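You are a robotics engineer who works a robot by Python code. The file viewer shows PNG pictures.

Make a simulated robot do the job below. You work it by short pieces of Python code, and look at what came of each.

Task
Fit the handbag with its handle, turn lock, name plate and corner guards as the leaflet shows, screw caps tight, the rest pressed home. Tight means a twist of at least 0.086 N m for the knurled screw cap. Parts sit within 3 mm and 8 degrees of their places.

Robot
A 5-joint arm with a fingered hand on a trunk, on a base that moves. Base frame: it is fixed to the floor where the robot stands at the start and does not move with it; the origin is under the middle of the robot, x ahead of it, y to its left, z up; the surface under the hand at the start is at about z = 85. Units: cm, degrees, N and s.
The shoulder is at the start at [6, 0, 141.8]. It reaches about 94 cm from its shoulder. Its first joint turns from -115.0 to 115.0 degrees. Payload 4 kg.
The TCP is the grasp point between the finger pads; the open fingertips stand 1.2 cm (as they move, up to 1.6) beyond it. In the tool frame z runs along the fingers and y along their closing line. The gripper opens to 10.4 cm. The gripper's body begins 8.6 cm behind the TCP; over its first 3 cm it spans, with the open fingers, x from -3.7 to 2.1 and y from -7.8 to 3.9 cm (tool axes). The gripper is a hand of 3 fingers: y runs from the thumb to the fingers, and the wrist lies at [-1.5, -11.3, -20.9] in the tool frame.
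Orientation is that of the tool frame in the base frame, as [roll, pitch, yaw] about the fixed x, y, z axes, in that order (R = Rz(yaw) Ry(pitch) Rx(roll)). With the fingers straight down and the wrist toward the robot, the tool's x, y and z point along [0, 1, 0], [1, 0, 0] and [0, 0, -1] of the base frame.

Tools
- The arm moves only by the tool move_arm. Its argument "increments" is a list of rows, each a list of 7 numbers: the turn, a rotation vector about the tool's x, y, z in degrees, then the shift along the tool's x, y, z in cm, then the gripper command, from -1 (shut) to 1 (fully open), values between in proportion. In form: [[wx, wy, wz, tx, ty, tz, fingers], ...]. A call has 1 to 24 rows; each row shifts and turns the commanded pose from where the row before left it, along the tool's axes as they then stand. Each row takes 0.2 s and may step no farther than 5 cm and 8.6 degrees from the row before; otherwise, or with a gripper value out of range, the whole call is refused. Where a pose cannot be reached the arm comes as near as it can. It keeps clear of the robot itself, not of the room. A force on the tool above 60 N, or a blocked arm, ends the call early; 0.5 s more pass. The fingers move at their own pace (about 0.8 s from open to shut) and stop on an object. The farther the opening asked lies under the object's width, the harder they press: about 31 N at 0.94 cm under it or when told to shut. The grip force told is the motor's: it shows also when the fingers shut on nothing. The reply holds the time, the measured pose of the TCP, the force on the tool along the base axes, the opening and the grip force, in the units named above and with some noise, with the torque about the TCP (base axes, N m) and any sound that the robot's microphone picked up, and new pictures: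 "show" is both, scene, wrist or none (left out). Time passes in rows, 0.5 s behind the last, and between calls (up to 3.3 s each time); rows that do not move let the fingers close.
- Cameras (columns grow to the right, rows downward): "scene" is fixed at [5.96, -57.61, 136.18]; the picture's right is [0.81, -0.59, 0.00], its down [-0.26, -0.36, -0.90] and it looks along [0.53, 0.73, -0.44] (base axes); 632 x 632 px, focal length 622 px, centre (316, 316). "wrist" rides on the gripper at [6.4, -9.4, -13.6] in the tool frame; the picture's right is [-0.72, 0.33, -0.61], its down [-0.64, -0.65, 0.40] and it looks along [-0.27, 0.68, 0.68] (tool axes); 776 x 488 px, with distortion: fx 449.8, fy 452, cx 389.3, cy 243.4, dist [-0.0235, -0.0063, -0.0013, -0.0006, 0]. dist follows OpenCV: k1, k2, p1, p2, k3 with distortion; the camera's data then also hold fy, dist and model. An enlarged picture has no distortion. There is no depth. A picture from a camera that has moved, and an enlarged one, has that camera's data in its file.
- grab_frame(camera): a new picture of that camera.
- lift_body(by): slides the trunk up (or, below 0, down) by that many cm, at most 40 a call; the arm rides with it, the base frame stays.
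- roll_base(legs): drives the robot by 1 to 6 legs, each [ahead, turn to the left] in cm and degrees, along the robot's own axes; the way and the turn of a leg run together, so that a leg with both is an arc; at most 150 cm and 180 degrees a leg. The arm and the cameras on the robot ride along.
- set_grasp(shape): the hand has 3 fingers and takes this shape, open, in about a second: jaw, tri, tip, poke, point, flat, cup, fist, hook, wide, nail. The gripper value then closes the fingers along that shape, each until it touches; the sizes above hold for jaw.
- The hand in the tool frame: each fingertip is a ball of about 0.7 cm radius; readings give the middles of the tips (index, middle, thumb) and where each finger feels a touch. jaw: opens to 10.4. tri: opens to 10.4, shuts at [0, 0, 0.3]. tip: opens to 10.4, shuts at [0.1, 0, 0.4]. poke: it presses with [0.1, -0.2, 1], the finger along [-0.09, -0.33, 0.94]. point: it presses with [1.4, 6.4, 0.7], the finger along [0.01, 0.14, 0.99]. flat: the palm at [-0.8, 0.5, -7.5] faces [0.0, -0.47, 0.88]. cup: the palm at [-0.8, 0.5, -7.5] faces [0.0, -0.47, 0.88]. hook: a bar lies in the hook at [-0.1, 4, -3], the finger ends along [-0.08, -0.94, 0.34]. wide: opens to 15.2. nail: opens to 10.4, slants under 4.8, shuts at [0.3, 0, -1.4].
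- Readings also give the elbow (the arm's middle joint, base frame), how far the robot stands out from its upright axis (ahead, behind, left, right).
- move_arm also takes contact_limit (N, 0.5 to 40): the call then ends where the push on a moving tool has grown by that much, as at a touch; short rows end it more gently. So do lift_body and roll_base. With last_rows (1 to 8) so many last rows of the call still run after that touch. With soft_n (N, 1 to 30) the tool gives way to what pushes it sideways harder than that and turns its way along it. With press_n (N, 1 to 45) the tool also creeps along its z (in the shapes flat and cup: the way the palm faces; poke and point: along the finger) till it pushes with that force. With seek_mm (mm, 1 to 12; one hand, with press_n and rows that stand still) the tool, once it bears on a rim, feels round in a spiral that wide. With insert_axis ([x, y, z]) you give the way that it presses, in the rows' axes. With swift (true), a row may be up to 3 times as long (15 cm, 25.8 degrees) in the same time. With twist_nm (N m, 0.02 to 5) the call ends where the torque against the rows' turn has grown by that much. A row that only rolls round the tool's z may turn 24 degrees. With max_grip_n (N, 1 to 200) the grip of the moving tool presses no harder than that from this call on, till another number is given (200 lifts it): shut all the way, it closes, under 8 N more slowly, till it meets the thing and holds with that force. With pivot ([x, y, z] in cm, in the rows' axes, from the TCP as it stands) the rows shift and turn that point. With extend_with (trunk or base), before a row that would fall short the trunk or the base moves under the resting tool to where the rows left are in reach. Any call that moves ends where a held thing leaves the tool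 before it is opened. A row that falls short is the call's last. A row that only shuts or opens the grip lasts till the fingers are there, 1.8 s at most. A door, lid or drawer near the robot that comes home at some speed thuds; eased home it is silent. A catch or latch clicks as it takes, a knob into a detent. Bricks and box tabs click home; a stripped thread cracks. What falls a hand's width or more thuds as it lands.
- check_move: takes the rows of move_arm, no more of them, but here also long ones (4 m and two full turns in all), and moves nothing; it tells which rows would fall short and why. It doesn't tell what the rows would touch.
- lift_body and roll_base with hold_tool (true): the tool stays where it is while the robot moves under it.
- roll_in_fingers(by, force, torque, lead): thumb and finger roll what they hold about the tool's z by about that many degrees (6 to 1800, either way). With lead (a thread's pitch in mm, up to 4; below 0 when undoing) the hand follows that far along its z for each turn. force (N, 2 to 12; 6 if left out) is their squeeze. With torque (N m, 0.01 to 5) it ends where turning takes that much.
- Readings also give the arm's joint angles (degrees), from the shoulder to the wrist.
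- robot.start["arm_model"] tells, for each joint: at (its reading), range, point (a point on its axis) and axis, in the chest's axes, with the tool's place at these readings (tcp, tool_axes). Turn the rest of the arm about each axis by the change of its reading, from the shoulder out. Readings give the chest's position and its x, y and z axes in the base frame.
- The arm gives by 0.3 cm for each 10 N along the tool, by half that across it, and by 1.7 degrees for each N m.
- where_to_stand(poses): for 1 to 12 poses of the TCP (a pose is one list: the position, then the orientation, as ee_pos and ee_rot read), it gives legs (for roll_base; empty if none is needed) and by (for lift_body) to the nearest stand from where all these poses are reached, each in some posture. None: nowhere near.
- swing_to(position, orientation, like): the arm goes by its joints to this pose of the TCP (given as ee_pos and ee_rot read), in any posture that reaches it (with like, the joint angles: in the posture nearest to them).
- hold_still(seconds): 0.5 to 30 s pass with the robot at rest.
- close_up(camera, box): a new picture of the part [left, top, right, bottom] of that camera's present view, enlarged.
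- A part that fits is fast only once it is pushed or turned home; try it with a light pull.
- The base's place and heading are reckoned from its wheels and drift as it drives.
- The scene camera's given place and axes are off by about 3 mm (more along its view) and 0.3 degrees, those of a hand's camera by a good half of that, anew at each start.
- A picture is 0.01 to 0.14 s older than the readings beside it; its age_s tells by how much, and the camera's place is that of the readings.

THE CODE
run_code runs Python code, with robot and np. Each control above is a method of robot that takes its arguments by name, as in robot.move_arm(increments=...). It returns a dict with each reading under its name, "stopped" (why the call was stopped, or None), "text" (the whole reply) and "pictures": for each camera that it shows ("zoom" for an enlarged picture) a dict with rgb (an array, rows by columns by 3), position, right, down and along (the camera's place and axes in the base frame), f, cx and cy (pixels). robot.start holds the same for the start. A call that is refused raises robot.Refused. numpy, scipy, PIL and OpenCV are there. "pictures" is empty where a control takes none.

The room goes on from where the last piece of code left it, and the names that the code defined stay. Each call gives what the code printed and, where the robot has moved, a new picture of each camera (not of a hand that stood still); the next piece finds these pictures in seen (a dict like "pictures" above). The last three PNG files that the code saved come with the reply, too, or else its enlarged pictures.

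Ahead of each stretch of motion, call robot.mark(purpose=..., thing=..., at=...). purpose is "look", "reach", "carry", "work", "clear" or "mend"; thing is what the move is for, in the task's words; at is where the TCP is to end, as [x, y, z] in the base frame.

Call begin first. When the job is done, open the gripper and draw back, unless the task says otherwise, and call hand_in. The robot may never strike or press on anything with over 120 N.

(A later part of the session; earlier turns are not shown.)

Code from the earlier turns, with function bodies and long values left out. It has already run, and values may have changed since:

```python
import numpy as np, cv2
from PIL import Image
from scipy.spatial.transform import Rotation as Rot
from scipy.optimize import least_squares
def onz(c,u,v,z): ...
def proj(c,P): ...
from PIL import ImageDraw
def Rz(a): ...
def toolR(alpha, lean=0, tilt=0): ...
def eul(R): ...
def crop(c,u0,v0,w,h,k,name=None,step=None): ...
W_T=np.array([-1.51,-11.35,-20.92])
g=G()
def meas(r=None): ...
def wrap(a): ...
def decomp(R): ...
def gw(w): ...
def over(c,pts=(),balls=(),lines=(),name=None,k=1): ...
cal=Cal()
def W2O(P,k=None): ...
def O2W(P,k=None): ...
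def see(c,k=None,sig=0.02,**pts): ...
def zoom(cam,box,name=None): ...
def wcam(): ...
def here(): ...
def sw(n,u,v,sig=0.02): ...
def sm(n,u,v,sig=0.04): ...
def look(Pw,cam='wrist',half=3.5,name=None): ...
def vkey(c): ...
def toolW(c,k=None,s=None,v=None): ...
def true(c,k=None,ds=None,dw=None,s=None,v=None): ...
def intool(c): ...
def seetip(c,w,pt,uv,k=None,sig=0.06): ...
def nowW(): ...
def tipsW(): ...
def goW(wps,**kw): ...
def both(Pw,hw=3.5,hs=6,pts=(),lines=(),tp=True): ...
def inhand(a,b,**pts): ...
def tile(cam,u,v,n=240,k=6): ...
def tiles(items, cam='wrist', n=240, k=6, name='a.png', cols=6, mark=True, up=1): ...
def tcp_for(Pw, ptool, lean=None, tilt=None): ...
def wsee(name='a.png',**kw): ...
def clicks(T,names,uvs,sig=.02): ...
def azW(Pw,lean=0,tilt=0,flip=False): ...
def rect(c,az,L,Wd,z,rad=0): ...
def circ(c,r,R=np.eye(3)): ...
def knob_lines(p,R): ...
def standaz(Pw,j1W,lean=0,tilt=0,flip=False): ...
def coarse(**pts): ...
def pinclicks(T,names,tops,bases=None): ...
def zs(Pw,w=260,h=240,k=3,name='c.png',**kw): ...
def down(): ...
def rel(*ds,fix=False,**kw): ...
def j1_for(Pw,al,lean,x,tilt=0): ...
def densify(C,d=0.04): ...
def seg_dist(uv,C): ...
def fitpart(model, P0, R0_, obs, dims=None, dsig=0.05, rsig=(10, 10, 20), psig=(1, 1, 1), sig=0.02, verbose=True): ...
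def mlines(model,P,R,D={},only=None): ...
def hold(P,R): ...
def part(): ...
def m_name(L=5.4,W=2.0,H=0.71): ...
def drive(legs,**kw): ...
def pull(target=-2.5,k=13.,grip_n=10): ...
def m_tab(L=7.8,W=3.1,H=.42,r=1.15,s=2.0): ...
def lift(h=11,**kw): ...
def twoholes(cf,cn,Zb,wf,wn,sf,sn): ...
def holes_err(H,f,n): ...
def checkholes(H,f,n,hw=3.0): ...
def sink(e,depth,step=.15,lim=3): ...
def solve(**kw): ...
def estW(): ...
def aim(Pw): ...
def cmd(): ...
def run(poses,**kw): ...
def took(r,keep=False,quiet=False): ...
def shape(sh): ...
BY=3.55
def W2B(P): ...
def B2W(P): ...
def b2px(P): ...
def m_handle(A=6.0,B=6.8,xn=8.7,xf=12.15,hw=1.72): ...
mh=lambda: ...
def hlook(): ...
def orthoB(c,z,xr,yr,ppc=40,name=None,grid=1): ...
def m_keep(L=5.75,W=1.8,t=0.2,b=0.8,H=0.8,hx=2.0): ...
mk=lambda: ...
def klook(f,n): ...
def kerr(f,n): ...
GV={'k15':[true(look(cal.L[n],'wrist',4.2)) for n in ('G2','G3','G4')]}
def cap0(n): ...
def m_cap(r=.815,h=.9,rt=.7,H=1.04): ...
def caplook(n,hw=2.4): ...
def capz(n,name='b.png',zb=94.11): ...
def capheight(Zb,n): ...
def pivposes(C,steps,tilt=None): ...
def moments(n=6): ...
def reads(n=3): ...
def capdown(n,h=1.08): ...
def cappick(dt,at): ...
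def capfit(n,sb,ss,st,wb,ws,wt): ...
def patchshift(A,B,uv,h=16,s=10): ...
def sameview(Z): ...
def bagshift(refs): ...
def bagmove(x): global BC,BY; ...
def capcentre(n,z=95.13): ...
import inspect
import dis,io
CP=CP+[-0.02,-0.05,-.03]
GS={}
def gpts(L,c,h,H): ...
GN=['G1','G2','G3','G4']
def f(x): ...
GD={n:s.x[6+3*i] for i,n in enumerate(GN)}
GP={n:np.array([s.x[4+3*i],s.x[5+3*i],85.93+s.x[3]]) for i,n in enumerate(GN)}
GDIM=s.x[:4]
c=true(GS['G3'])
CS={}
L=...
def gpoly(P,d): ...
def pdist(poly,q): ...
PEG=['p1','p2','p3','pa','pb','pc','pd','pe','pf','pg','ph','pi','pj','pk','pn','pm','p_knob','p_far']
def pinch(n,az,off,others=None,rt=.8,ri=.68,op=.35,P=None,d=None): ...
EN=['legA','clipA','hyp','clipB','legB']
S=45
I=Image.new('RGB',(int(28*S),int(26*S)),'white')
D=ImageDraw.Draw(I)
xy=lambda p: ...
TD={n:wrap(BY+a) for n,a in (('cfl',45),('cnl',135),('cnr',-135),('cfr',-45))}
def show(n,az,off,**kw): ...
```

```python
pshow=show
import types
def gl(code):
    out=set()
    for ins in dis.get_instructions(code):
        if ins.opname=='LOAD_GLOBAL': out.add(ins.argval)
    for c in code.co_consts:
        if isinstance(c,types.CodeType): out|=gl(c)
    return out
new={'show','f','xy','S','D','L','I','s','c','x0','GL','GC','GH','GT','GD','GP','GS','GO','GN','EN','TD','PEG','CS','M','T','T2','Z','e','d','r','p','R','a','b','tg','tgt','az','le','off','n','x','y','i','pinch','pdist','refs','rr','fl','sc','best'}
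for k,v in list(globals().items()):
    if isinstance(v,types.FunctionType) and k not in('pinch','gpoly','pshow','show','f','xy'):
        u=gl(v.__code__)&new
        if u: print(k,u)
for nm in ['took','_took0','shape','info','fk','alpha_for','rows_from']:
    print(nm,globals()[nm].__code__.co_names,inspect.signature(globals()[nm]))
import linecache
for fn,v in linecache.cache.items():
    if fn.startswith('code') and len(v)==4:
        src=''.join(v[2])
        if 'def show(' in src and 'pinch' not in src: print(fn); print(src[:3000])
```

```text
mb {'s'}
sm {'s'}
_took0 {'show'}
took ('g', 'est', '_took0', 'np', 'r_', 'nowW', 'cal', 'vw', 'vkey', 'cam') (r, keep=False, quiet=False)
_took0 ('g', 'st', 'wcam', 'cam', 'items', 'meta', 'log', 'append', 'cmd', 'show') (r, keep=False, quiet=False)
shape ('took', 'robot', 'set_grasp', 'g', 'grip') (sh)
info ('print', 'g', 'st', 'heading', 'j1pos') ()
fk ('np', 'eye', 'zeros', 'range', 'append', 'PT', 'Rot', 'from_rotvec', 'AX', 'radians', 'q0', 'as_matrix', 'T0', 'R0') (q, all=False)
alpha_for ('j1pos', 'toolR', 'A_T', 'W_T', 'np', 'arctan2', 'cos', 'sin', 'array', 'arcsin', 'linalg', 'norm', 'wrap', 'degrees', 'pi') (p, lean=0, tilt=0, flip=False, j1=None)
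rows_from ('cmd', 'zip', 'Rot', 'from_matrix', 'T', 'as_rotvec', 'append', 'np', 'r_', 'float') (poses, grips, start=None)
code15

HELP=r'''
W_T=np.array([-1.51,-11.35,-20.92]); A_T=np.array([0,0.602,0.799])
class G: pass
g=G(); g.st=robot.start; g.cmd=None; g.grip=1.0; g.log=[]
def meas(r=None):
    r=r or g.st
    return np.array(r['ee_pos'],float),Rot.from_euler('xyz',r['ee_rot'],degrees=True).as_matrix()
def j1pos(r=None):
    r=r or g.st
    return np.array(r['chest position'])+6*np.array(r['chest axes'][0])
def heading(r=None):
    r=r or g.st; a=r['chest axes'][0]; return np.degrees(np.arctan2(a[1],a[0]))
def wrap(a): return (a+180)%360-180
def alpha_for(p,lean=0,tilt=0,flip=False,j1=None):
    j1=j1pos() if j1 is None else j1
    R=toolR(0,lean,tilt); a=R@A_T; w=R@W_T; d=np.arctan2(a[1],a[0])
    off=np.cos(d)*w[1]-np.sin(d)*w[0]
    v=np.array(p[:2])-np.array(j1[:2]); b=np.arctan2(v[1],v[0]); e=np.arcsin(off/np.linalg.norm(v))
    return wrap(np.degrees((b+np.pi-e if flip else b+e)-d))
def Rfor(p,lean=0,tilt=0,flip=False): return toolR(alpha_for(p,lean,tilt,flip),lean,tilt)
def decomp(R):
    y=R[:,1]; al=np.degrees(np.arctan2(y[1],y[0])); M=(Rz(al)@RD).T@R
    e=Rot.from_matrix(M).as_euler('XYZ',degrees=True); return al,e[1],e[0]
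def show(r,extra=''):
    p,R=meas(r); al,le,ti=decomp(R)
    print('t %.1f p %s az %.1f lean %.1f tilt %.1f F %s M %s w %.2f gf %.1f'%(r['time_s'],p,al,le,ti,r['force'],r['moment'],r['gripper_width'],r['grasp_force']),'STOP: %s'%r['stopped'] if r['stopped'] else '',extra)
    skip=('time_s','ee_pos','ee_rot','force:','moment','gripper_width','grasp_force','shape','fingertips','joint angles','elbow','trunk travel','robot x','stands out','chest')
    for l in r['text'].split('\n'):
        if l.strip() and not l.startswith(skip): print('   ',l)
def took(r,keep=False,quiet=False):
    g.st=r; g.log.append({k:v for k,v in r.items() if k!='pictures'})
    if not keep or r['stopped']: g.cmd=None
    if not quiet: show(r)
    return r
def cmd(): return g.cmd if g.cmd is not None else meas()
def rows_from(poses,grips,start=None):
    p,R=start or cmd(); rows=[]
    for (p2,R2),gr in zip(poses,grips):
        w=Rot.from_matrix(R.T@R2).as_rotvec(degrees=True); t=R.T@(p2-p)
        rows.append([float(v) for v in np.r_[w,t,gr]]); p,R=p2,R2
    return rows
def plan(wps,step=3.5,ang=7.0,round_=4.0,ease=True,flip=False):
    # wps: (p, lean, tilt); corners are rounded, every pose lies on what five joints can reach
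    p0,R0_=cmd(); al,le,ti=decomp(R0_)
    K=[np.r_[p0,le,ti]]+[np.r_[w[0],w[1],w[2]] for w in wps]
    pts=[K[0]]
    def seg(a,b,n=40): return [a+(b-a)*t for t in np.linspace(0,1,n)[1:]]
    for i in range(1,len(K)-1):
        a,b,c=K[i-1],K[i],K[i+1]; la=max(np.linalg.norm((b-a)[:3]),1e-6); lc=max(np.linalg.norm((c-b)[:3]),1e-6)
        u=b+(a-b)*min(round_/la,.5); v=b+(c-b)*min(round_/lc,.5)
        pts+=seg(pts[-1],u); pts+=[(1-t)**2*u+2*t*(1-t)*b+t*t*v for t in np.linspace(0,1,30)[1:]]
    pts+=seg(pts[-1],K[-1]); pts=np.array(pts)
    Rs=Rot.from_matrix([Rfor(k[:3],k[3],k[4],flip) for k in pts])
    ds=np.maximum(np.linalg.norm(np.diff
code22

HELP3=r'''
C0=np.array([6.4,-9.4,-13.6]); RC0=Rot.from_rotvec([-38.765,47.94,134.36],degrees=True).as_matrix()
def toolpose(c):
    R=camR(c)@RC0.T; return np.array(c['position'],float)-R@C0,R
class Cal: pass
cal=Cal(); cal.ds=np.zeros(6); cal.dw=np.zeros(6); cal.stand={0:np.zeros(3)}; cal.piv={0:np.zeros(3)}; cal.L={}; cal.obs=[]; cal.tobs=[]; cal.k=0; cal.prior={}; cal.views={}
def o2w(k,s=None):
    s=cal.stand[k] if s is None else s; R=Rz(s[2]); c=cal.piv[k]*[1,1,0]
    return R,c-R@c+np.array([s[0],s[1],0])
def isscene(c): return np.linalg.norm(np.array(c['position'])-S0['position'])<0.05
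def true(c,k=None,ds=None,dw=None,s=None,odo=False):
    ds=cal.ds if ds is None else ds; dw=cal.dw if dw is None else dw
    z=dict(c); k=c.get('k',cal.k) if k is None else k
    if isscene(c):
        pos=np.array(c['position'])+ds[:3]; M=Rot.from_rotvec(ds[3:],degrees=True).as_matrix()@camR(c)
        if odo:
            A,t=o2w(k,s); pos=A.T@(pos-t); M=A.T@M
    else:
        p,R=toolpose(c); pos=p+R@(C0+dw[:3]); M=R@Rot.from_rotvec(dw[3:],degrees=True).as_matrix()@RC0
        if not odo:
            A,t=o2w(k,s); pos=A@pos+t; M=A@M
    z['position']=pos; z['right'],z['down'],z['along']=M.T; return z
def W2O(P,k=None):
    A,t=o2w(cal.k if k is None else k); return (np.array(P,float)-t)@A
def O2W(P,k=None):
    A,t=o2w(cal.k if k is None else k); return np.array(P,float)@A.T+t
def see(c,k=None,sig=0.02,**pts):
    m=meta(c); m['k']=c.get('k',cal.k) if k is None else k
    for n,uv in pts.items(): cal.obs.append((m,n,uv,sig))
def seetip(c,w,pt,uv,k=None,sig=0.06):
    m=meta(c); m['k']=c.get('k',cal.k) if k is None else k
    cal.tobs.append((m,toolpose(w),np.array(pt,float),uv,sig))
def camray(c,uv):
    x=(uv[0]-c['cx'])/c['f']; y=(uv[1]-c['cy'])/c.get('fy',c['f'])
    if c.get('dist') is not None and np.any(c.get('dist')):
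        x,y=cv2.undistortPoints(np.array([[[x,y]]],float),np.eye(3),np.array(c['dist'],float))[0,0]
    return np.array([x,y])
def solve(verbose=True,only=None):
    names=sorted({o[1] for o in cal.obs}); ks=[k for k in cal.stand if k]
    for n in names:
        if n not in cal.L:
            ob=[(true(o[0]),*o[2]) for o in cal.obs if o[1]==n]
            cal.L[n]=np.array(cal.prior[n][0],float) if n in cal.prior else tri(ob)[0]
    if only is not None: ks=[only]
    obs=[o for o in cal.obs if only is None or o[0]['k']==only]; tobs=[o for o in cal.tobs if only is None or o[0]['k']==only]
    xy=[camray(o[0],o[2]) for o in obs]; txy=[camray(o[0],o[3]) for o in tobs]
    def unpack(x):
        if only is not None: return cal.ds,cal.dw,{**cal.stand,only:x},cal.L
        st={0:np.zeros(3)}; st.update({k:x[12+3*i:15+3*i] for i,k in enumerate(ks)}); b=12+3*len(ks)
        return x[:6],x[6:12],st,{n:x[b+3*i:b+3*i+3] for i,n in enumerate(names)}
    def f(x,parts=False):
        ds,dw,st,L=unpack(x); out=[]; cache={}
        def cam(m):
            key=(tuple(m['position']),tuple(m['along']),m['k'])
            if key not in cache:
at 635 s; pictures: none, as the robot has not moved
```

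```python
def show(r,extra=''):
    p,R=meas(r); al,le,ti=decomp(R)
    print('t %.1f odo %s W %s azW %.1f lean %.1f tilt %.1f F %s M %s w %.2f gf %.1f'%(r['time_s'],p.round(2),O2W(p).round(2),wrap(al+cal.stand[cal.k][2]),le,ti,r['force'],r['moment'],r['gripper_width'],r['grasp_force']),'STOP: %s'%r['stopped'] if r['stopped'] else '',extra)
    skip=('time_s','ee_pos','ee_rot','force:','moment','gripper_width','grasp_force','shape','fingertips','joint angles','elbow','trunk travel','robot x','stands out','chest','stops so far')
    for l in r['text'].split('\n'):
        if l.strip() and not l.startswith(skip): print('   ',l)
for r in g.log:
    if r['time_s']<330 and (r['grasp_force']>1.5) :
        p,R=meas(r); al,le,ti=decomp(R)
        print('%.0f %s z%.2f az%.0f le%.0f ti%.0f w%.2f gf%.0f'%(r['time_s'],r['shape'],p[2],al,le,ti,r['gripper_width'],r['grasp_force']),r['fingertips'][0],r['fingertips'][1],r['fingertips'][2],r.get('touch'),'J7 %.0f'%r['joint angles'][6])
```

```text
.99, 0.45]] J7 0
113 tip z88.18 az-47 le0 ti0 w1.29 gf6 [0.22, 0.83, 0.35] [-0.85, -0.23, -5.79] [0.04, -0.94, 0.2] [[-0.4, 0.9, 1.06], None, [-0.48, -1.08, 1.01]] J7 0
115 tip z87.62 az-47 le-0 ti-0 w1.10 gf6 [0.19, 0.62, 0.27] [-0.79, -0.34, -5.16] [0.11, -0.83, 0.06] None J7 -0
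131 nail z85.39 az-48 le0 ti0 w1.55 gf6 [0.31, 1.46, -1.47] [-0.88, -0.33, -5.78] [0.28, -1.66, -1.55] [[-0.05, 1.0, -1.0], None, [0.05, -1.05, -0.89]] J7 0
132 nail z86.49 az-48 le0 ti0 w1.51 gf6 [0.29, 1.5, -1.22] [-0.88, -0.33, -5.78] [0.28, -1.66, -1.55] [[0.1, 1.01, -0.95], None, [0.14, -0.98, -0.87]] J7 0
134 nail z98.93 az-48 le0 ti-0 w1.49 gf6 [0.29, 1.5, -1.22] [-0.88, -0.33, -5.78] [0.28, -1.66, -1.55] [[-0.03, 0.99, -0.87], None, [-0.03, -1.07, -0.97]] J7 0
139 nail z98.89 az11 le0 ti0 w1.48 gf6 [0.27, 1.46, -1.28] [-0.88, -0.33, -5.78] [0.28, -1.66, -1.55] [[-0.02, 1.09, -0.86], None, [-0.06, -1.06, -0.88]] J7 0
141 nail z96.90 az2 le6 ti-0 w1.48 gf6 [0.27, 1.46, -1.28] [-0.88, -0.33, -5.78] [0.28, -1.66, -1.55] [[0.04, 0.96, -0.92], None, [0.02, -0.94, -0.9]] J7 10
143 nail z93.86 az1 le6 ti-0 w1.48 gf6 [0.27, 1.46, -1.28] [-0.88, -0.33, -5.78] [0.28, -1.66, -1.55] [[-0.09, 0.97, -0.9], None, [-0.01, -0.93, -0.89]] J7 10
144 nail z93.03 az1 le6 ti-0 w1.48 gf6 [0.27, 1.46, -1.28] [-0.88, -0.33, -5.78] [0.26, -1.61, -1.58] [[0.0, 1.04, -0.86], None, [0.04, -1.0, -0.87]] J7 10
146 nail z92.90 az2 le6 ti-1 w1.55 gf18 [0.31, 1.53, -1.45] [-0.95, -0.4, -5.93] [0.19, -1.59, -1.66] [[-0.14, 1.01, -0.9], None, [-0.13, -0.97, -0.97]] J7 10
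147 nail z92.95 az1 le6 ti-0 w1.40 gf11 [0.29, 1.37, -1.27] [-0.95, -0.4, -5.93] [0.23, -1.58, -1.43] [[-0.17, 0.98, -0.76], None, [0.05, -0.98, -0.94]] J7 10
148 nail z93.09 az2 le6 ti0 w1.34 gf10 [0.29, 1.37, -1.27] [-0.95, -0.4, -5.93] [0.23, -1.58, -1.43] [[-0.14, 0.83, -0.75], None, [0.0, -1.05, -0.81]] J7 10
161 jaw z87.49 az-1 le0 ti-1 w7.40 gf6 [0.67, 4.41, 0.45] [-1.11, 4.61, 0.4] [0.04, -4.25, 0.33] [[0.5, 4.0, 0.42], [-0.98, 4.05, 0.33], [0.06, -3.79, 0.36]] J7 0
163 jaw z98.39 az-1 le0 ti-1 w7.25 gf7 [0.56, 4.38, 0.35] [-1.15, 4.46, 0.47] [0.04, -4.25, 0.33] [[0.46, 4.0, 0.36], [-0.94, 4.01, 0.46], [0.02, -3.82, 0.18]] J7 0
166 jaw z98.41 az-1 le0 ti-1 w7.19 gf6 [0.56, 4.38, 0.35] [-1.15, 4.46, 0.47] [0.08, -4.28, 0.33] [[0.49, 4.01, 0.49], [-0.98, 4.03, 0.39], [0.05, -3.86, 0.23]] J7 0
169 jaw z98.42 az-1 le0 ti-1 w7.15 gf7 [0.56, 4.38, 0.35] [-1.15, 4.46, 0.47] [-0.01, -4.28, 0.3] [[0.46, 4.08, 0.35], [-1.0, 3.97, 0.46], [-0.03, -3.83, 0.32]] J7 0
170 jaw z95.49 az1 le0 ti-0 w7.15 gf6 [0.56, 4.38, 0.35] [-1.15, 4.46, 0.47] [-0.01, -4.28, 0.3] [[0.36, 4.03, 0.43], [-1.05, 3.97, 0.43], [0.0, -3.85, 0.34]] J7 0
173 jaw z94.56 az1 le0 ti-0 w7.14 gf7 [0.56, 4.38, 0.35] [-1.15, 4.46, 0.47] [-0.01, -4.28, 0.3] [[0.4, 4.01, 0.37], [-1.0, 3.95, 0.37], [-0.08, -3.89, 0.36]] J7 0
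186 jaw z87.36 az-1 le-0 ti-0 w7.39 gf6 [0.56, 4.4, 0.38] [-1.15, 4.48, 0.4] [-0.06, -4.33, 0.27] [[0.48, 3.86, 0.39], [-1.01, 3.92, 0.41], [0.07, -3.92, 0.33]] J7 -0
188 jaw z98.27 az-1 le-0 ti-0 w7.34 gf7 [0.63, 4.3, 0.39] [-1.15, 4.48, 0.4] [-0.14, -4.44, 0.33] [[0.36, 3.96, 0.4], [-1.02, 3.89, 0.3], [-0.08, -3.87, 0.21]] J7 -0
190 jaw z98.40 az-1 le-0 ti-0 w7.34 gf7 [0.63, 4.3, 0.39] [-1.15, 4.48, 0.4] [-0.14, -4.44, 0.33] [[0.39, 3.93, 0.32], [-0.97, 3.97, 0.39], [-0.13, -3.89, 0.22]] J7 -0
193 jaw z98.28 az0 le0 ti-1 w7.29 gf7 [0.63, 4.3, 0.39] [-1.15, 4.48, 0.4] [0.04, -4.43, 0.31] [[0.38, 3.94, 0.43], [-0.94, 3.9, 0.4], [-0.04, -3.83, 0.29]] J7 0
194 jaw z95.44 az2 le0 ti-0 w7.29 gf7 [0.63, 4.3, 0.39] [-1.15, 4.48, 0.4] [0.04, -4.43, 0.31] [[0.38, 3.89, 0.37], [-1.0, 3.86, 0.41], [-0.17, -3.77, 0.31]] J7 0
197 jaw z94.48 az2 le0 ti-0 w7.27 gf7 [0.63, 4.3, 0.39] [-1.15, 4.48, 0.4] [-0.07, -4.36, 0.35] [[0.38, 3.87, 0.27], [-0.98, 3.91, 0.46], [-0.05, -3.97, 0.46]] J7 0
207 jaw z87.85 az-1 le-0 ti-3 w1.55 gf14 [0.48, 1.07, 0.28] [-1.13, 1.19, 0.23] [0.02, -1.02, 0.13] [[0.57, 0.69, 0.48], [-1.19, 0.78, 0.55], [0.02, -0.58, 0.4]] J7 -0
211 jaw z87.54 az-1 le-0 ti-3 w1.33 gf13 [0.6, 1.54, 0.31] [-1.15, 1.37, 0.39] [0.0, -1.31, 0.34] [[0.37, 1.66, 0.89], [-1.2, 1.31, 0.59], [-0.04, -0.63, 0.28]] J7 -0
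213 jaw z98.92 az-1 le-0 ti-3 w1.05 gf16 [0.55, 1.28, 0.27] [-1.08, 1.25, 0.32] [0.08, -1.02, 0.19] [[0.6, 0.91, 0.26], [-1.23, 0.83, 0.33], [-0.15, -0.53, 0.2]] J7 -0
215 jaw z98.93 az-0 le-0 ti-3 w1.08 gf16 [0.59, 1.32, 0.28] [-1.08, 1.25, 0.32] [-0.03, -1.16, 0.25] [[0.68, 0.97, 0.37], [-1.26, 0.75, 0.33], [-0.08, -0.6, 0.18]] J7 -0
217 jaw z95.92 az4 le-0 ti-7 w1.08 gf16 [0.59, 1.32, 0.28] [-1.08, 1.25, 0.32] [-0.03, -1.16, 0.25] [[0.72, 0.86, 0.32], [-1.21, 0.73, 0.32], [-0.09, -0.6, 0.16]] J7 0
219 jaw z95.14 az4 le-0 ti-7 w0.99 gf16 [0.64, 1.2, 0.3] [-1.08, 1.25, 0.32] [0.06, -1.15, 0.36] [[0.66, 0.83, 0.39], [-1.19, 0.63, 0.3], [-0.07, -0.54, 0.19]] J7 0
220 jaw z94.79 az1 le2 ti-6 w0.99 gf16 [0.64, 1.2, 0.3] [-1.09, 1.07, 0.4] [0.06, -1.15, 0.36] [[0.67, 0.78, 0.33], [-1.2, 0.68, 0.34], [-0.12, -0.56, 0.19]] J7 3
237 nail z85.28 az-13 le0 ti0 w1.36 gf6 [0.26, 1.37, -1.39] [-0.92, -0.32, -5.41] [0.24, -1.51, -1.58] [[0.06, 0.79, -1.01], None, [0.06, -0.89, -1.08]] J7 0
239 nail z97.56 az-13 le-0 ti0 w1.30 gf7 [0.26, 1.37, -1.39] [-0.94, -0.31, -5.78] [0.24, -1.51, -1.58] [[0.1, 0.78, -1.03], None, [0.11, -0.87, -1.01]] J7 -0
242 nail z97.56 az-13 le-0 ti0 w1.28 gf7 [0.26, 1.37, -1.39] [-0.9, -0.18, -5.93] [0.23, -1.38, -1.53] [[-0.04, 0.88, -0.88], None, [0.2, -0.88, -1.1]] J7 -0
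245 nail z94.96 az2 le-0 ti-0 w1.28 gf6 [0.26, 1.37, -1.39] [-0.9, -0.18, -5.93] [0.23, -1.38, -1.53] [[-0.01, 0.77, -0.85], None, [0.11, -0.86, -1.15]] J7 0
247 nail z93.88 az2 le-0 ti-0 w1.28 gf7 [0.26, 1.37, -1.39] [-0.9, -0.18, -5.93] [0.3, -1.41, -1.55] [[-0.04, 0.92, -0.95], None, [0.07, -0.96, -0.95]] J7 0
268 nail z85.34 az2 le-9 ti-2 w1.44 gf6 [0.28, 1.34, -1.33] [-0.98, -0.44, -4.99] [0.26, -1.51, -1.48] [[0.14, 0.79, -0.93], None, [0.47, -0.99, -1.2]] J7 -14
269 nail z86.59 az2 le-9 ti-2 w1.10 gf3 [0.36, 1.23, -1.35] [-0.88, -0.3, -5.58] [0.32, -1.51, -1.52] [[-0.11, 0.7, -0.76], None, [-0.15, -1.06, -0.7]] J7 -14
270 nail z85.82 az-10 le0 ti-2 w1.07 gf3 [0.36, 1.23, -1.35] [-0.88, -0.3, -5.46] [0.32, -1.51, -1.52] [[0.09, 0.7, -0.86], None, [0.01, -1.0, -0.87]] J7 0
274 nail z85.26 az-10 le0 ti-2 w1.32 gf6 [0.24, 1.29, -1.42] [-0.77, -0.41, -4.99] [0.36, -1.47, -1.54] [[0.22, 0.85, -1.17], None, [0.14, -0.94, -1.09]] J7 0
276 nail z86.57 az-10 le0 ti-2 w1.25 gf6 [0.24, 1.29, -1.42] [-0.82, -0.4, -5.76] [0.36, -1.47, -1.54] [[0.11, 0.81, -0.97], None, [0.03, -0.89, -1.12]] J7 0
277 nail z97.68 az-2 le-0 ti-2 w1.25 gf7 [0.25, 1.3, -1.3] [-0.73, -0.23, -5.81] [0.36, -1.47, -1.54] [[0.05, 0.78, -0.96], None, [0.16, -0.96, -1.11]] J7 0
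280 nail z97.67 az-2 le0 ti-2 w1.25 gf6 [0.25, 1.3, -1.3] [-0.73, -0.23, -5.81] [0.36, -1.47, -1.54] [[0.15, 0.83, -1.0], None, [0.13, -0.93, -1.0]] J7 0
282 nail z94.67 az2 le0 ti-1 w1.25 gf6 [0.25, 1.3, -1.3] [-0.73, -0.23, -5.81] [0.36, -1.47, -1.54] [[0.02, 0.82, -1.01], None, [0.11, -0.86, -1.03]] J7 0
284 nail z93.91 az2 le0 ti-1 w1.25 gf6 [0.27, 1.31, -1.41] [-0.73, -0.23, -5.81] [0.18, -1.55, -1.44] [[-0.03, 0.91, -0.89], None, [0.07, -0.84, -1.07]] J7 0
296 nail z85.46 az-38 le0 ti-0 w1.15 gf6 [0.35, 1.09, -1.43] [-0.82, -0.43, -5.35] [0.29, -1.39, -1.52] [[0.26, 0.71, -1.26], None, [0.31, -0.8, -1.49]] J7 0
297 nail z86.86 az-38 le0 ti-0 w1.14 gf6 [0.35, 1.09, -1.43] [-0.75, -0.33, -5.83] [0.29, -1.39, -1.52] [[0.4, 0.69, -1.24], None, [0.39, -0.76, -1.53]] J7 0
301 nail z95.08 az4 le0 ti-0 w1.11 gf6 [0.35, 1.09, -1.43] [-0.75, -0.33, -5.83] [0.29, -1.39, -1.52] [[0.36, 0.67, -1.26], None, [0.34, -0.85, -1.52]] J7 0
301 nail z94.48 az4 le0 ti-0 w1.11 gf6 [0.35, 1.09, -1.43] [-0.75, -0.33, -5.83] [0.29, -1.39, -1.52] [[0.32, 0.7, -1.27], None, [0.31, -0.84, -1.41]] J7 0
303 nail z93.97 az4 le0 ti-0 w1.10 gf6 [0.35, 1.09, -1.43] [-0.75, -0.33, -5.83] [0.29, -1.39, -1.52] [[0.29, 0.68, -1.32], None, [0.19, -0.84, -1.39]] J7 0
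at 635 s; pictures: none, as the robot has not moved
```

```python
robot.mark(purpose="clear",thing="knurled screw cap",at=[73.5,42.1,95.0])
r=run(pivposes(CP,[(12,0),(12,0),(12,.3),(12,1)]),grip=gw(1.95),max_grip_n=6)
g.lean=22; g.tilt=0
TB=np.array([.12,-.03,.33])
pr=pshow('G2',azW(np.array([40.8,-8.5,87.3]),22,0),.1,op=.3)
tg=tcp_for(np.r_[pr['mid'],90.6],TB); print(tg)
robot.mark(purpose="reach",thing="corner guard",at=[float(v) for v in W2O(tg)])
r=goW([(np.array([72.5,41,98.5]),13,-2),(np.array([66,26,98.5]),16,0),(np.array([48,-1,95.]),22,0),(tg,22,0)],grip=gw(4))
shape('tip')
print(g.st['fingertips'],g.st['joint angles'])
T=tiles(['p1','p2','p3','p_knob','pm','p_far','pn','pd','pc','pb','pa','G1','G3','G4','ph','pe','pf','pg'])
```

```text
t 637.1 odo [73.63 42.21 94.79] W [73.24 41.92 94.79] azW -11.2 lean 12.3 tilt -3.0 F [-0.7, 0.3, -0.5] M [-0.01, -0.04, -0.01] w 1.94 gf 0.2  
    joints allow a turn about the tool's z of: [0.0, 0.0]
  az -79.3 rho 55.8 off 0.10 idx legB 0.59 th clipA 0.72 ang 14 14 com -0.07 w 4.74 cl 0.65 pg 0.11 b3 [40.809 -8.495]
[40.584 -8.567 90.861]
t 641.9 odo [41.25 -8.38 90.94] W [40.93 -8.71 90.94] azW -79.4 lean 22.0 tilt 0.1 F [0.8, 0.1, 0.3] M [0.0, -0.01, -0.02] w 4.16 gf 0.0  
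    joints allow a turn about the tool's z of: [0.0, 0.0]
t 642.8 odo [41.21 -8.4  90.96] W [40.89 -8.73 90.96] azW -79.4 lean 22.0 tilt 0.1 F [0.0, -0.2, -0.1] M [0.02, 0.04, 0.0] w 9.83 gf 0.1  
[[-0.02, 5.77, 0.28], [-0.98, -0.27, -4.68], [0.14, -5.89, 0.17]] [101.9, 44.4, 0.0, 114.1, 0.0, -20.7, 33.8]
at 643 s; pictures: scene, wrist, a.png
```

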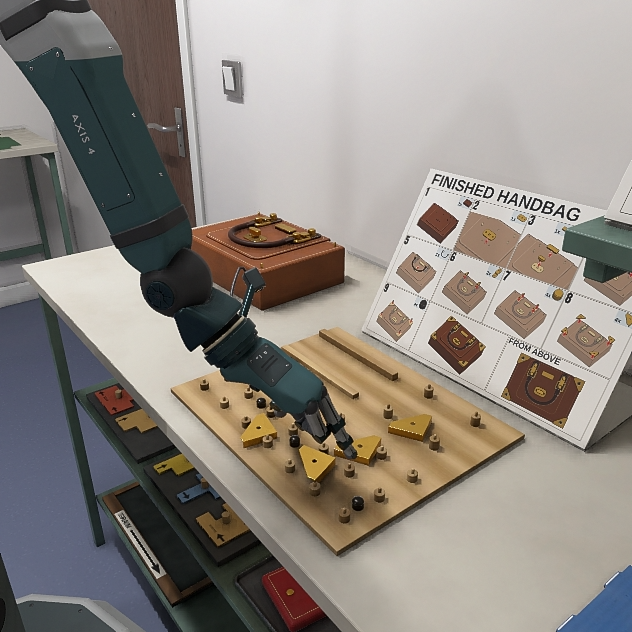

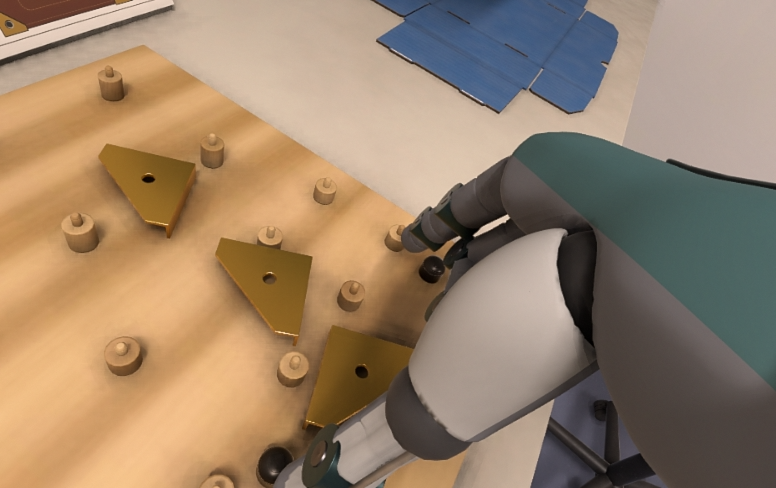

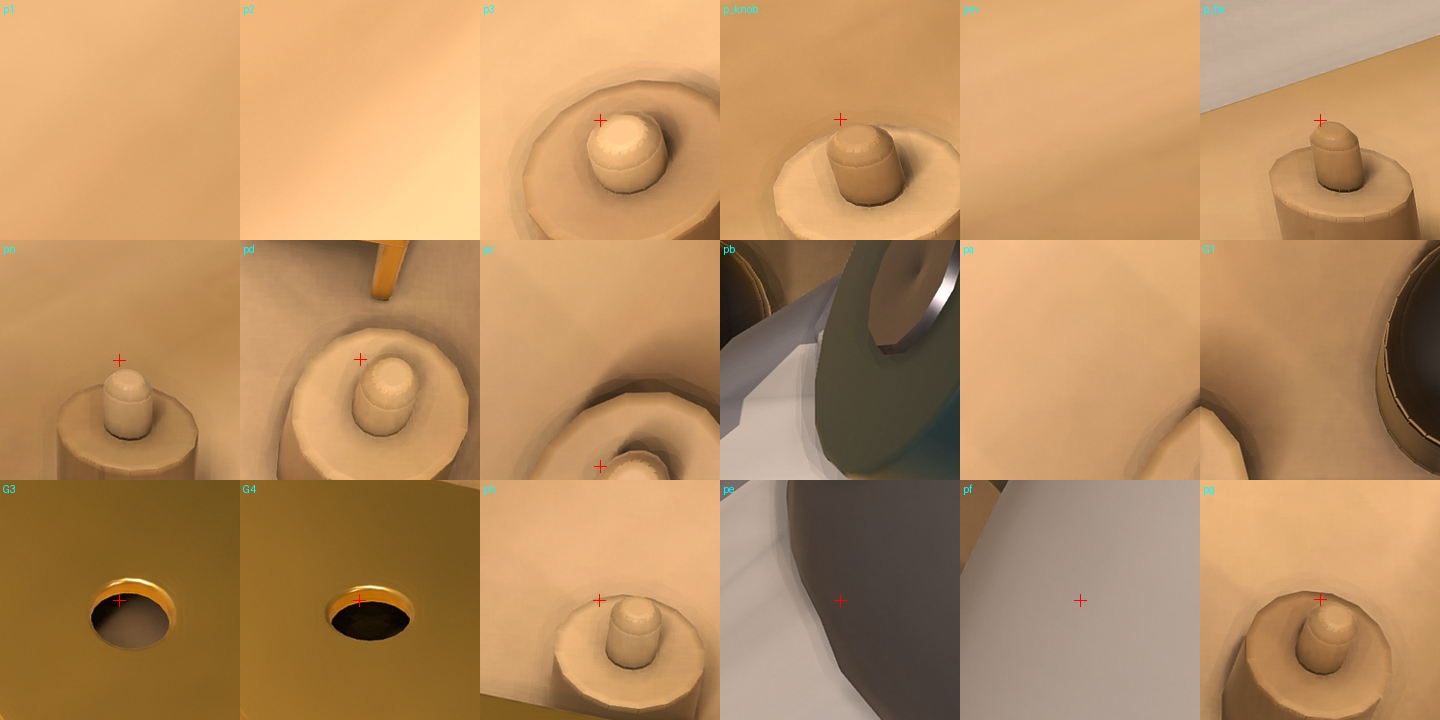

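```python
names=['p1','p2','p3','p_knob','pm','p_far','pn','pd','pc','pb','pa','G1','G3','G4','ph','pe','pf','pg']
def ck(T,names,sig=.02,**uv):
    for n,q in uv.items(): see(T[names.index(n)],sig=sig,**{n:q})
ck(T,names,p3=(624,133),p_knob=(858,134),p_far=(1332,128),pn=(127,379),pd=(392,375),G3=(133,613),G4=(370,613),ph=(636,608),pg=(1335,614))
solve(only=cal.k); print(nowW()[0])
def m_guard():
    m={k:np.array(v,float) for k,v in gpts(*GDIM).items()}; Rg=Rz(-45); m={k:Rg@v for k,v in m.items()}
    m['top']=np.array([m[k] for k in ['C','A1','A2','B2','B1','C']]); m['hole']=circ([0,0,0],.34)
    m['skA']=np.array([m['A1'],m['A1b'],m['Cb'],m['C']]); m['skB']=np.array([m['B1'],m['B1b'],m['Cb']])
    return m
MG=m_guard()
def glines(P,R): return [MG[k]@R.T+P for k in ('top','hole','skA','skB')]
a,b=both(GP['G2']+[0,0,.5],5,8,lines=sum([glines(GP[n],Rz(GD[n])) for n in GN],[]))
```

```text
rms cm 0.040 worst [(('ph', 17, 'W'), [-0.17, 0.03]), (('pn', 17, 'W'), [0.06, -0.07]), (('pd', 17, 'W'), [-0.08, -0.01])]
stand 17 [-0.361 -0.364  0.063] view [ 0.098  0.07   0.019 -0.032  0.032 -0.084]
[40.917 -8.611 90.866]
at 643 s; pictures: a.png, b.png
```

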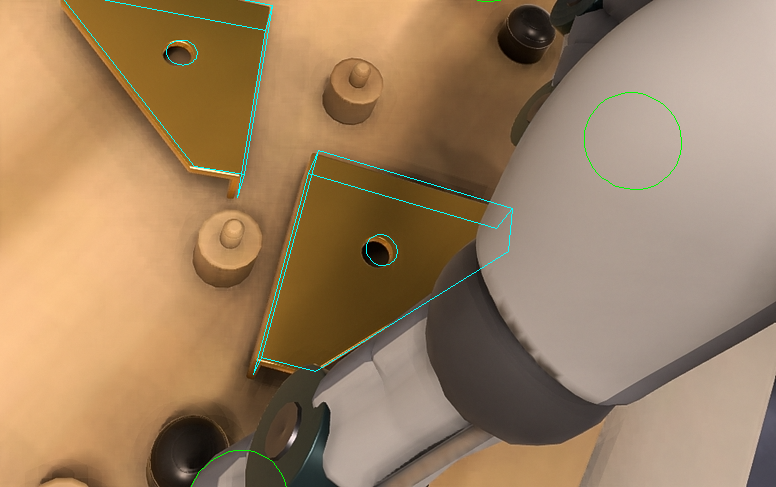

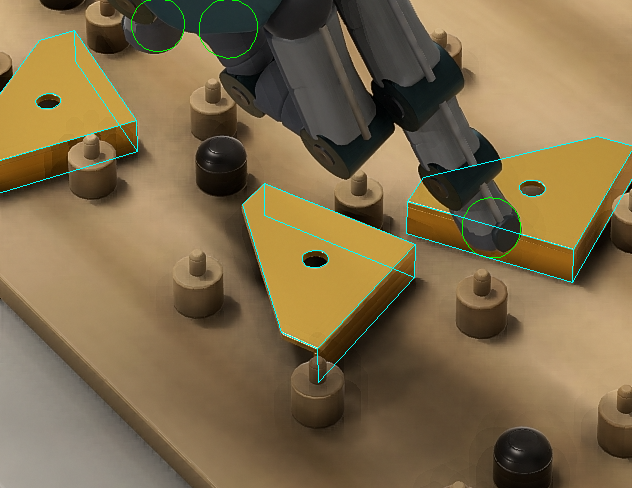

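```python
for n in GN: GP[n]=GP[n]+[.05,.035,0]
pr=pshow('G2',azW(np.array([40.8,-8.5,87.3]),22,0),.08,op=.3)
tg=tcp_for(np.r_[pr['mid'],88.3],TB); d=tg-estW(); print(tg,d)
r=rel([d[0]*.4,d[1]*.4,d[2]*.1],[d[0]*.4,d[1]*.4,d[2]*.25],[d[0]*.2,d[1]*.2,d[2]*.35],[0,0,d[2]*.2],[0,0,d[2]*.1],grip=gw(5.35),max_grip_n=7)
print(r['fingertips'],tipsW())
a,b=both(GP['G2']+[0,0,.5],4.5,6,lines=sum([glines(GP[n],Rz(GD[n])) for n in GN],[]),pts=[np.r_[pr['qi'],87.05],np.r_[pr['qt'],87.05]])
Image.open('a.png').save('c.png')
names=['p3','p_knob','p_far','pn','pd','G2','G3','G4','pg','pc','pi','b3']; T=tiles(names)
```

```text
az -79.3 rho 55.8 off 0.08 idx legB 0.58 th clipA 0.73 ang 14 14 com -0.05 w 4.74 cl 0.63 pg 0.07 b3 [40.84  -8.467]
[40.615 -8.539 88.561] [-0.303  0.072 -2.305]
t 644.3 odo [40.69 -8.21 88.83] W [40.37 -8.53 88.83] azW -79.5 lean 22.0 tilt -0.1 F [0.2, -0.9, -0.1] M [-0.02, 0.05, -0.01] w 5.25 gf 0.1  
    joints allow a turn about the tool's z of: [0.0, 0.0]
[[0.02, 3.26, 0.42], [-0.83, -0.41, -4.65], [0.06, -3.59, 0.21]] [[ 41.34  -11.715  88.196]
 [ 38.044  -8.577  92.576]
 [ 40.066  -4.984  88.389]]
at 644 s; pictures: scene, wrist, b.png, c.png, a.png
```

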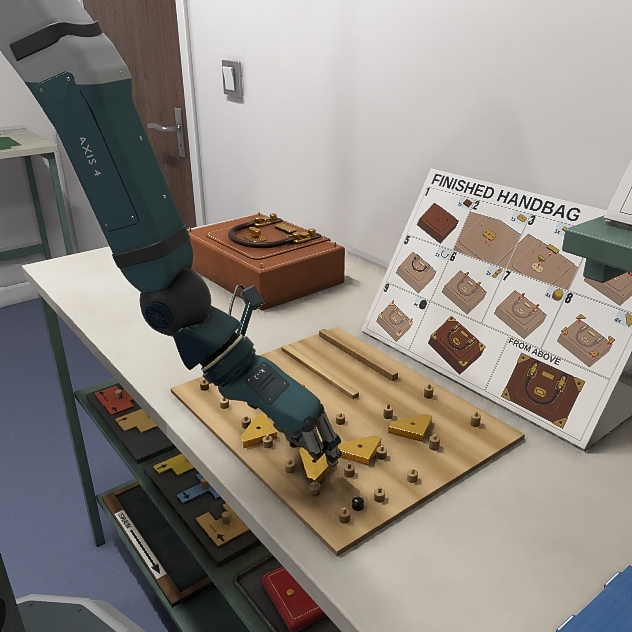

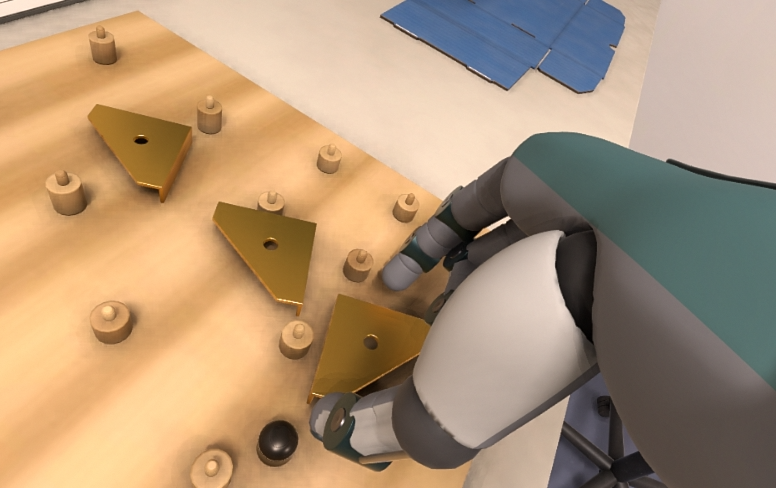

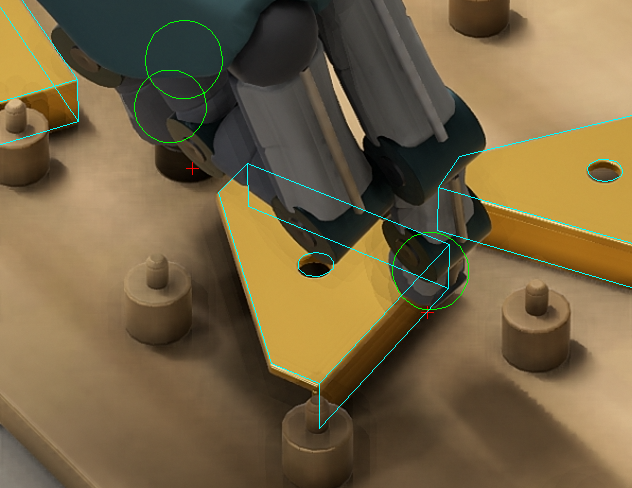

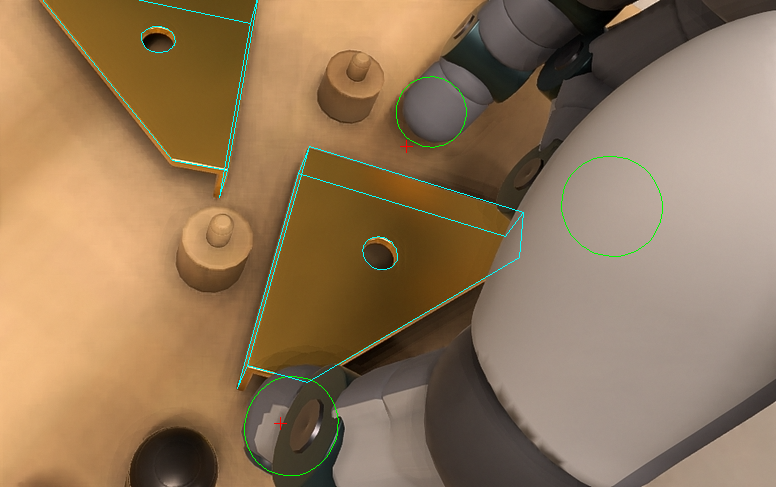

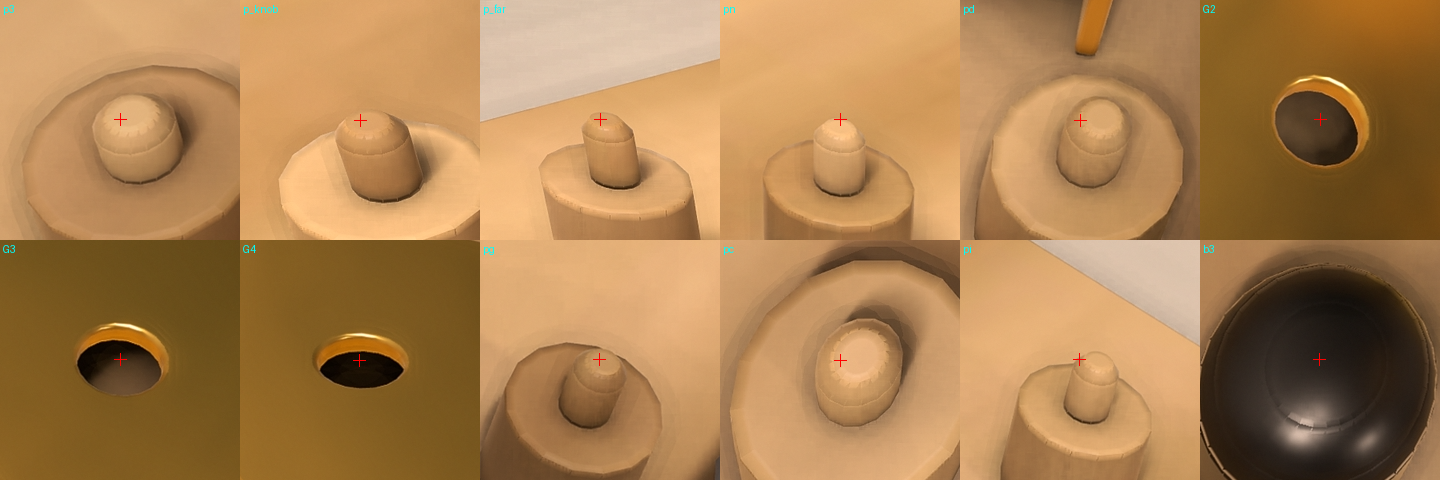

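```python
tw=tipsW(); mid=(tw[0]+tw[2])/2; d=np.r_[pr['mid'],87.0]-mid; print(d)
robot.mark(purpose="reach",thing="corner guard",at=[float(v) for v in W2O(estW()+d)])
r=rel([d[0]*.7,d[1]*.7,d[2]*.3],[d[0]*.3,d[1]*.3,d[2]*.4],[0,0,d[2]*.3],[0,0,0])
print(r['fingertips'],tipsW())
a,b=both(GP['G2']+[0,0,.3],4.2,5,lines=sum([glines(GP[n],Rz(GD[n])) for n in GN],[]),pts=[np.r_[pr['qi'],86.9],np.r_[pr['qt'],87.1]])
```

```text
[ 0.137 -0.118 -1.292]
t 645.2 odo [40.99 -8.42 87.44] W [40.67 -8.74 87.44] azW -79.4 lean 22.0 tilt 0.0 F [0.5, -0.2, 0.6] M [-0.01, 0.01, 0.0] w 5.21 gf 0.0  
    joints allow a turn about the tool's z of: [0.0, 0.0]
[[0.02, 3.26, 0.42], [-0.83, -0.41, -4.65], [0.01, -3.53, 0.28]] [[ 41.425 -11.845  86.907]
 [ 38.123  -8.734  91.302]
 [ 40.119  -5.182  87.043]]
at 645 s; pictures: scene, wrist, a.png, b.png
```

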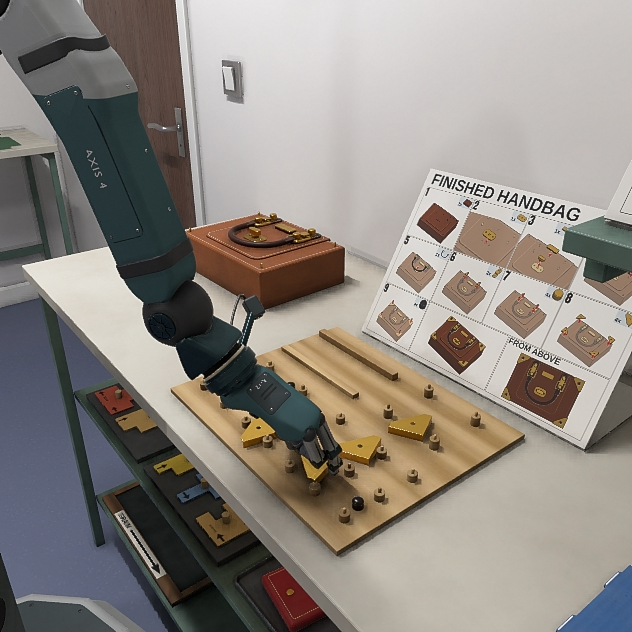

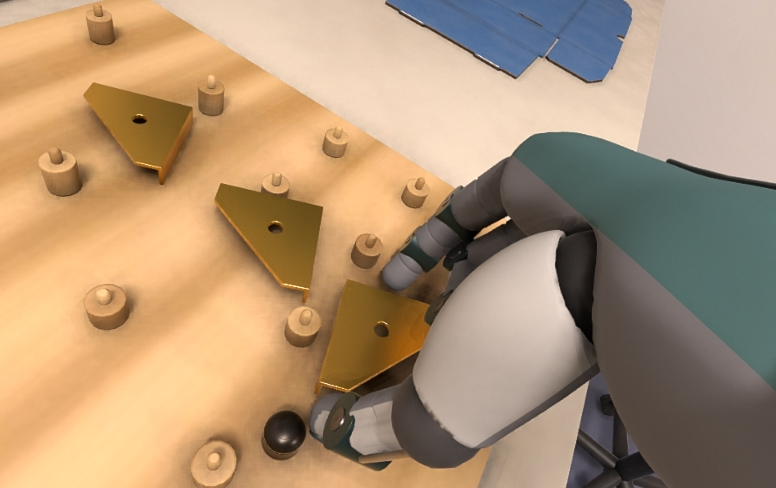

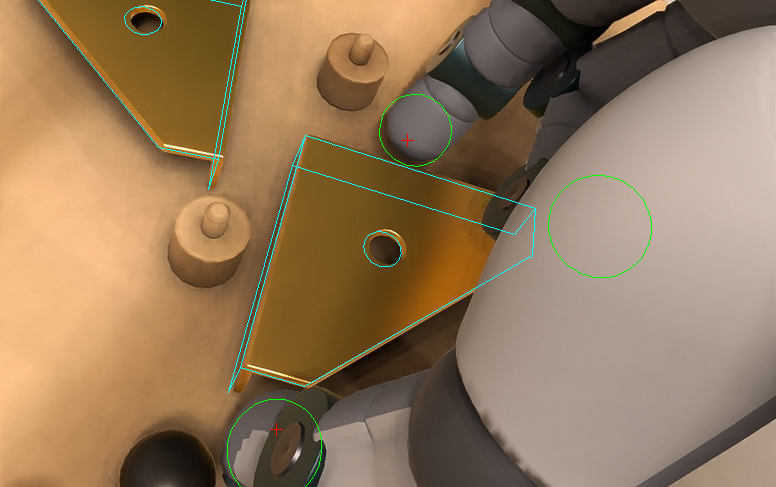

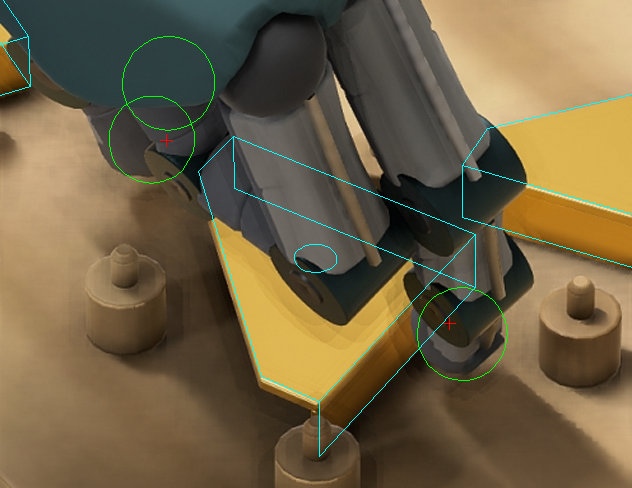

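```python
r=rel([0,0,0],[0,0,0],[0,0,0],grip=-1,max_grip_n=7)
print(r['fingertips'])
hold(GP['G2']+[0,0,0],Rz(GD['G2']))
robot.mark(purpose="carry",thing="corner guard",at=[76.3,62.9,95.2])
r=rel([0,0,.3],[0,0,.6],[0,0,.9],grip=-1,max_grip_n=7); print(r['fingertips'])
P_,R_=part()
a,b=both(P_,4.0,5,lines=glines(P_,R_),tp=False)
```

```text
t 646.6 odo [40.99 -8.43 87.58] W [40.67 -8.75 87.58] azW -79.6 lean 22.1 tilt -0.1 F [-0.5, 1.0, 3.6] M [-0.02, 0.0, 0.0] w 3.99 gf 4.6  
    mean force: [-0.18, 0.31, 1.91]
    touch: [[-0.09, 2.33, 0.73], -, [-0.14, -2.49, 0.7]]
    joints allow a turn about the tool's z of: [0.0, 0.0]
[[0.16, 2.61, 0.42], [-0.9, -0.45, -5.36], [-0.04, -2.78, 0.38]]
in hand [-0.285  0.542  0.648] part rpy now [  0.      0.    -23.473] tool az -79.5
t 647.7 odo [40.97 -8.26 89.09] W [40.65 -8.58 89.09] azW -79.4 lean 21.9 tilt -0.3 F [-0.1, -0.4, -0.7] M [0.01, 0.04, -0.03] w 3.35 gf 4.4  
    joints allow a turn about the tool's z of: [0.0, 0.0]
[[0.09, 2.16, 0.32], [-0.86, -0.25, -5.49], [0.09, -2.31, 0.1]]
at 648 s; pictures: scene, wrist, a.png, b.png
```

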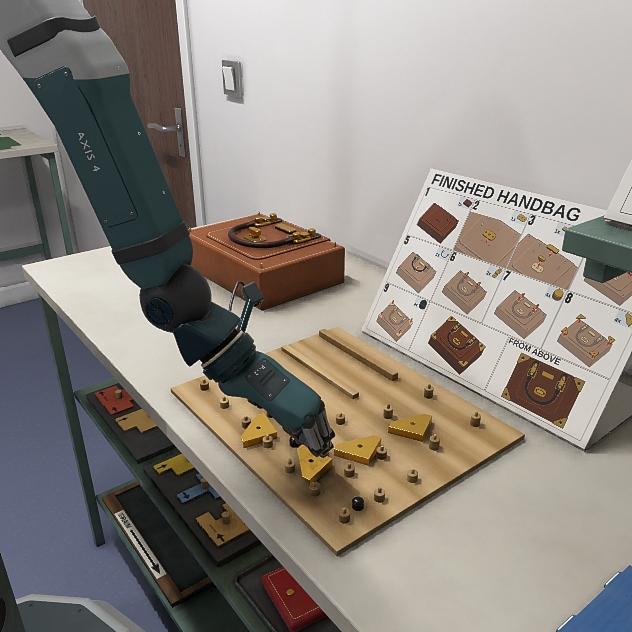

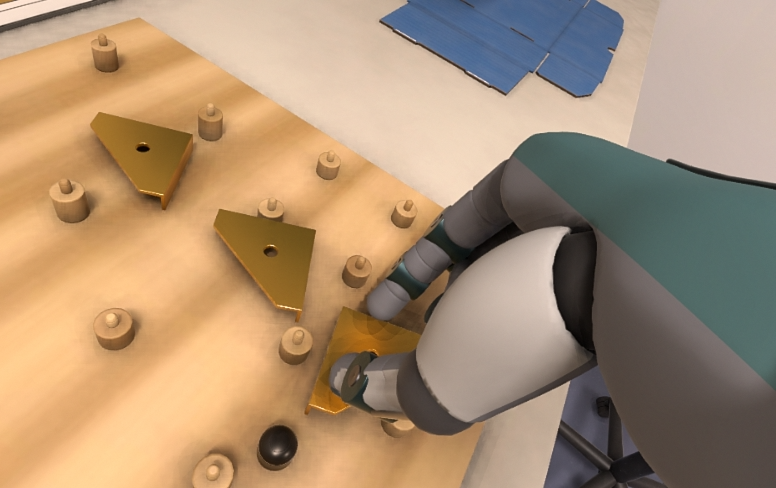

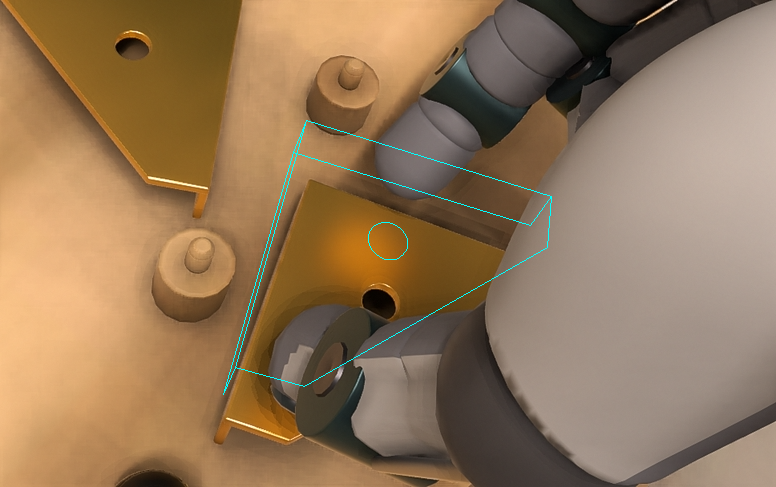

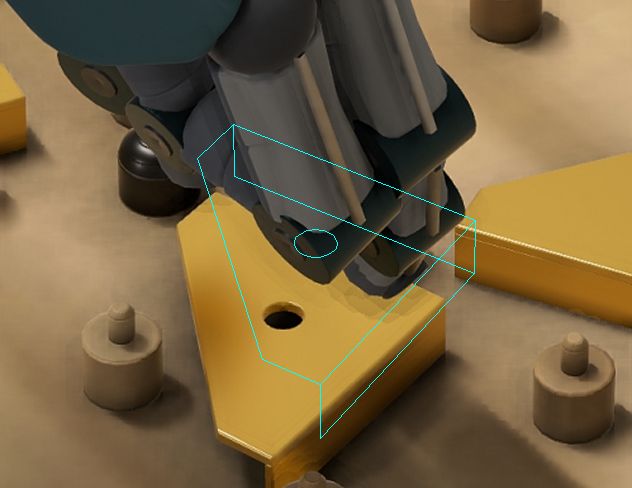

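```python
def gfit(obs,P0,R0,flat=False,verbose=True):
    def un(x): 
        if flat: return np.r_[P0[:2]+x[:2],P0[2]],Rz(x[2])@R0
        return P0+x[:3],Rot.from_rotvec(x[3:],degrees=True).as_matrix()@R0
    def ff(x):
        P,R=un(x); out=[]
        for c,pts in obs:
            for k,uv in pts.items():
                Q=P+R@MG[k]; out+=list((proj(c,Q)-uv)*np.dot(Q-c['position'],c['along'])/c['f'])
        return np.r_[out,[] if flat else x[3:]*.002]
    so=least_squares(ff,np.zeros(3 if flat else 6),loss='soft_l1',f_scale=.04); P,R=un(so.x)
    if verbose: print('guard',P.round(3),'rpy',np.round(eul(R),1),'rms %.3f max %.3f'%(np.sqrt(np.mean(so.fun**2)),np.abs(so.fun).max()))
    return P,R
P_,R_=gfit([(true(b),dict(C=(445,299),Cb=(446,355),B1=(268,459),B2=(216,433),A2=(178,226),O=(283,315)))],GP['G2'],Rz(GD['G2']),flat=True)
ZA=a
names=['p3','p_knob','p_far','pn','pd','pc','G3','G4','pg','b3']; T=tiles(names)
over(true(b),lines=glines(P_,R_),name='b.png')
```

```text
guard [40.193 -8.894 86.997] rpy [  0.    0.  -27.9] rms 0.019 max 0.036
at 649 s; pictures: a.png, b.png
```

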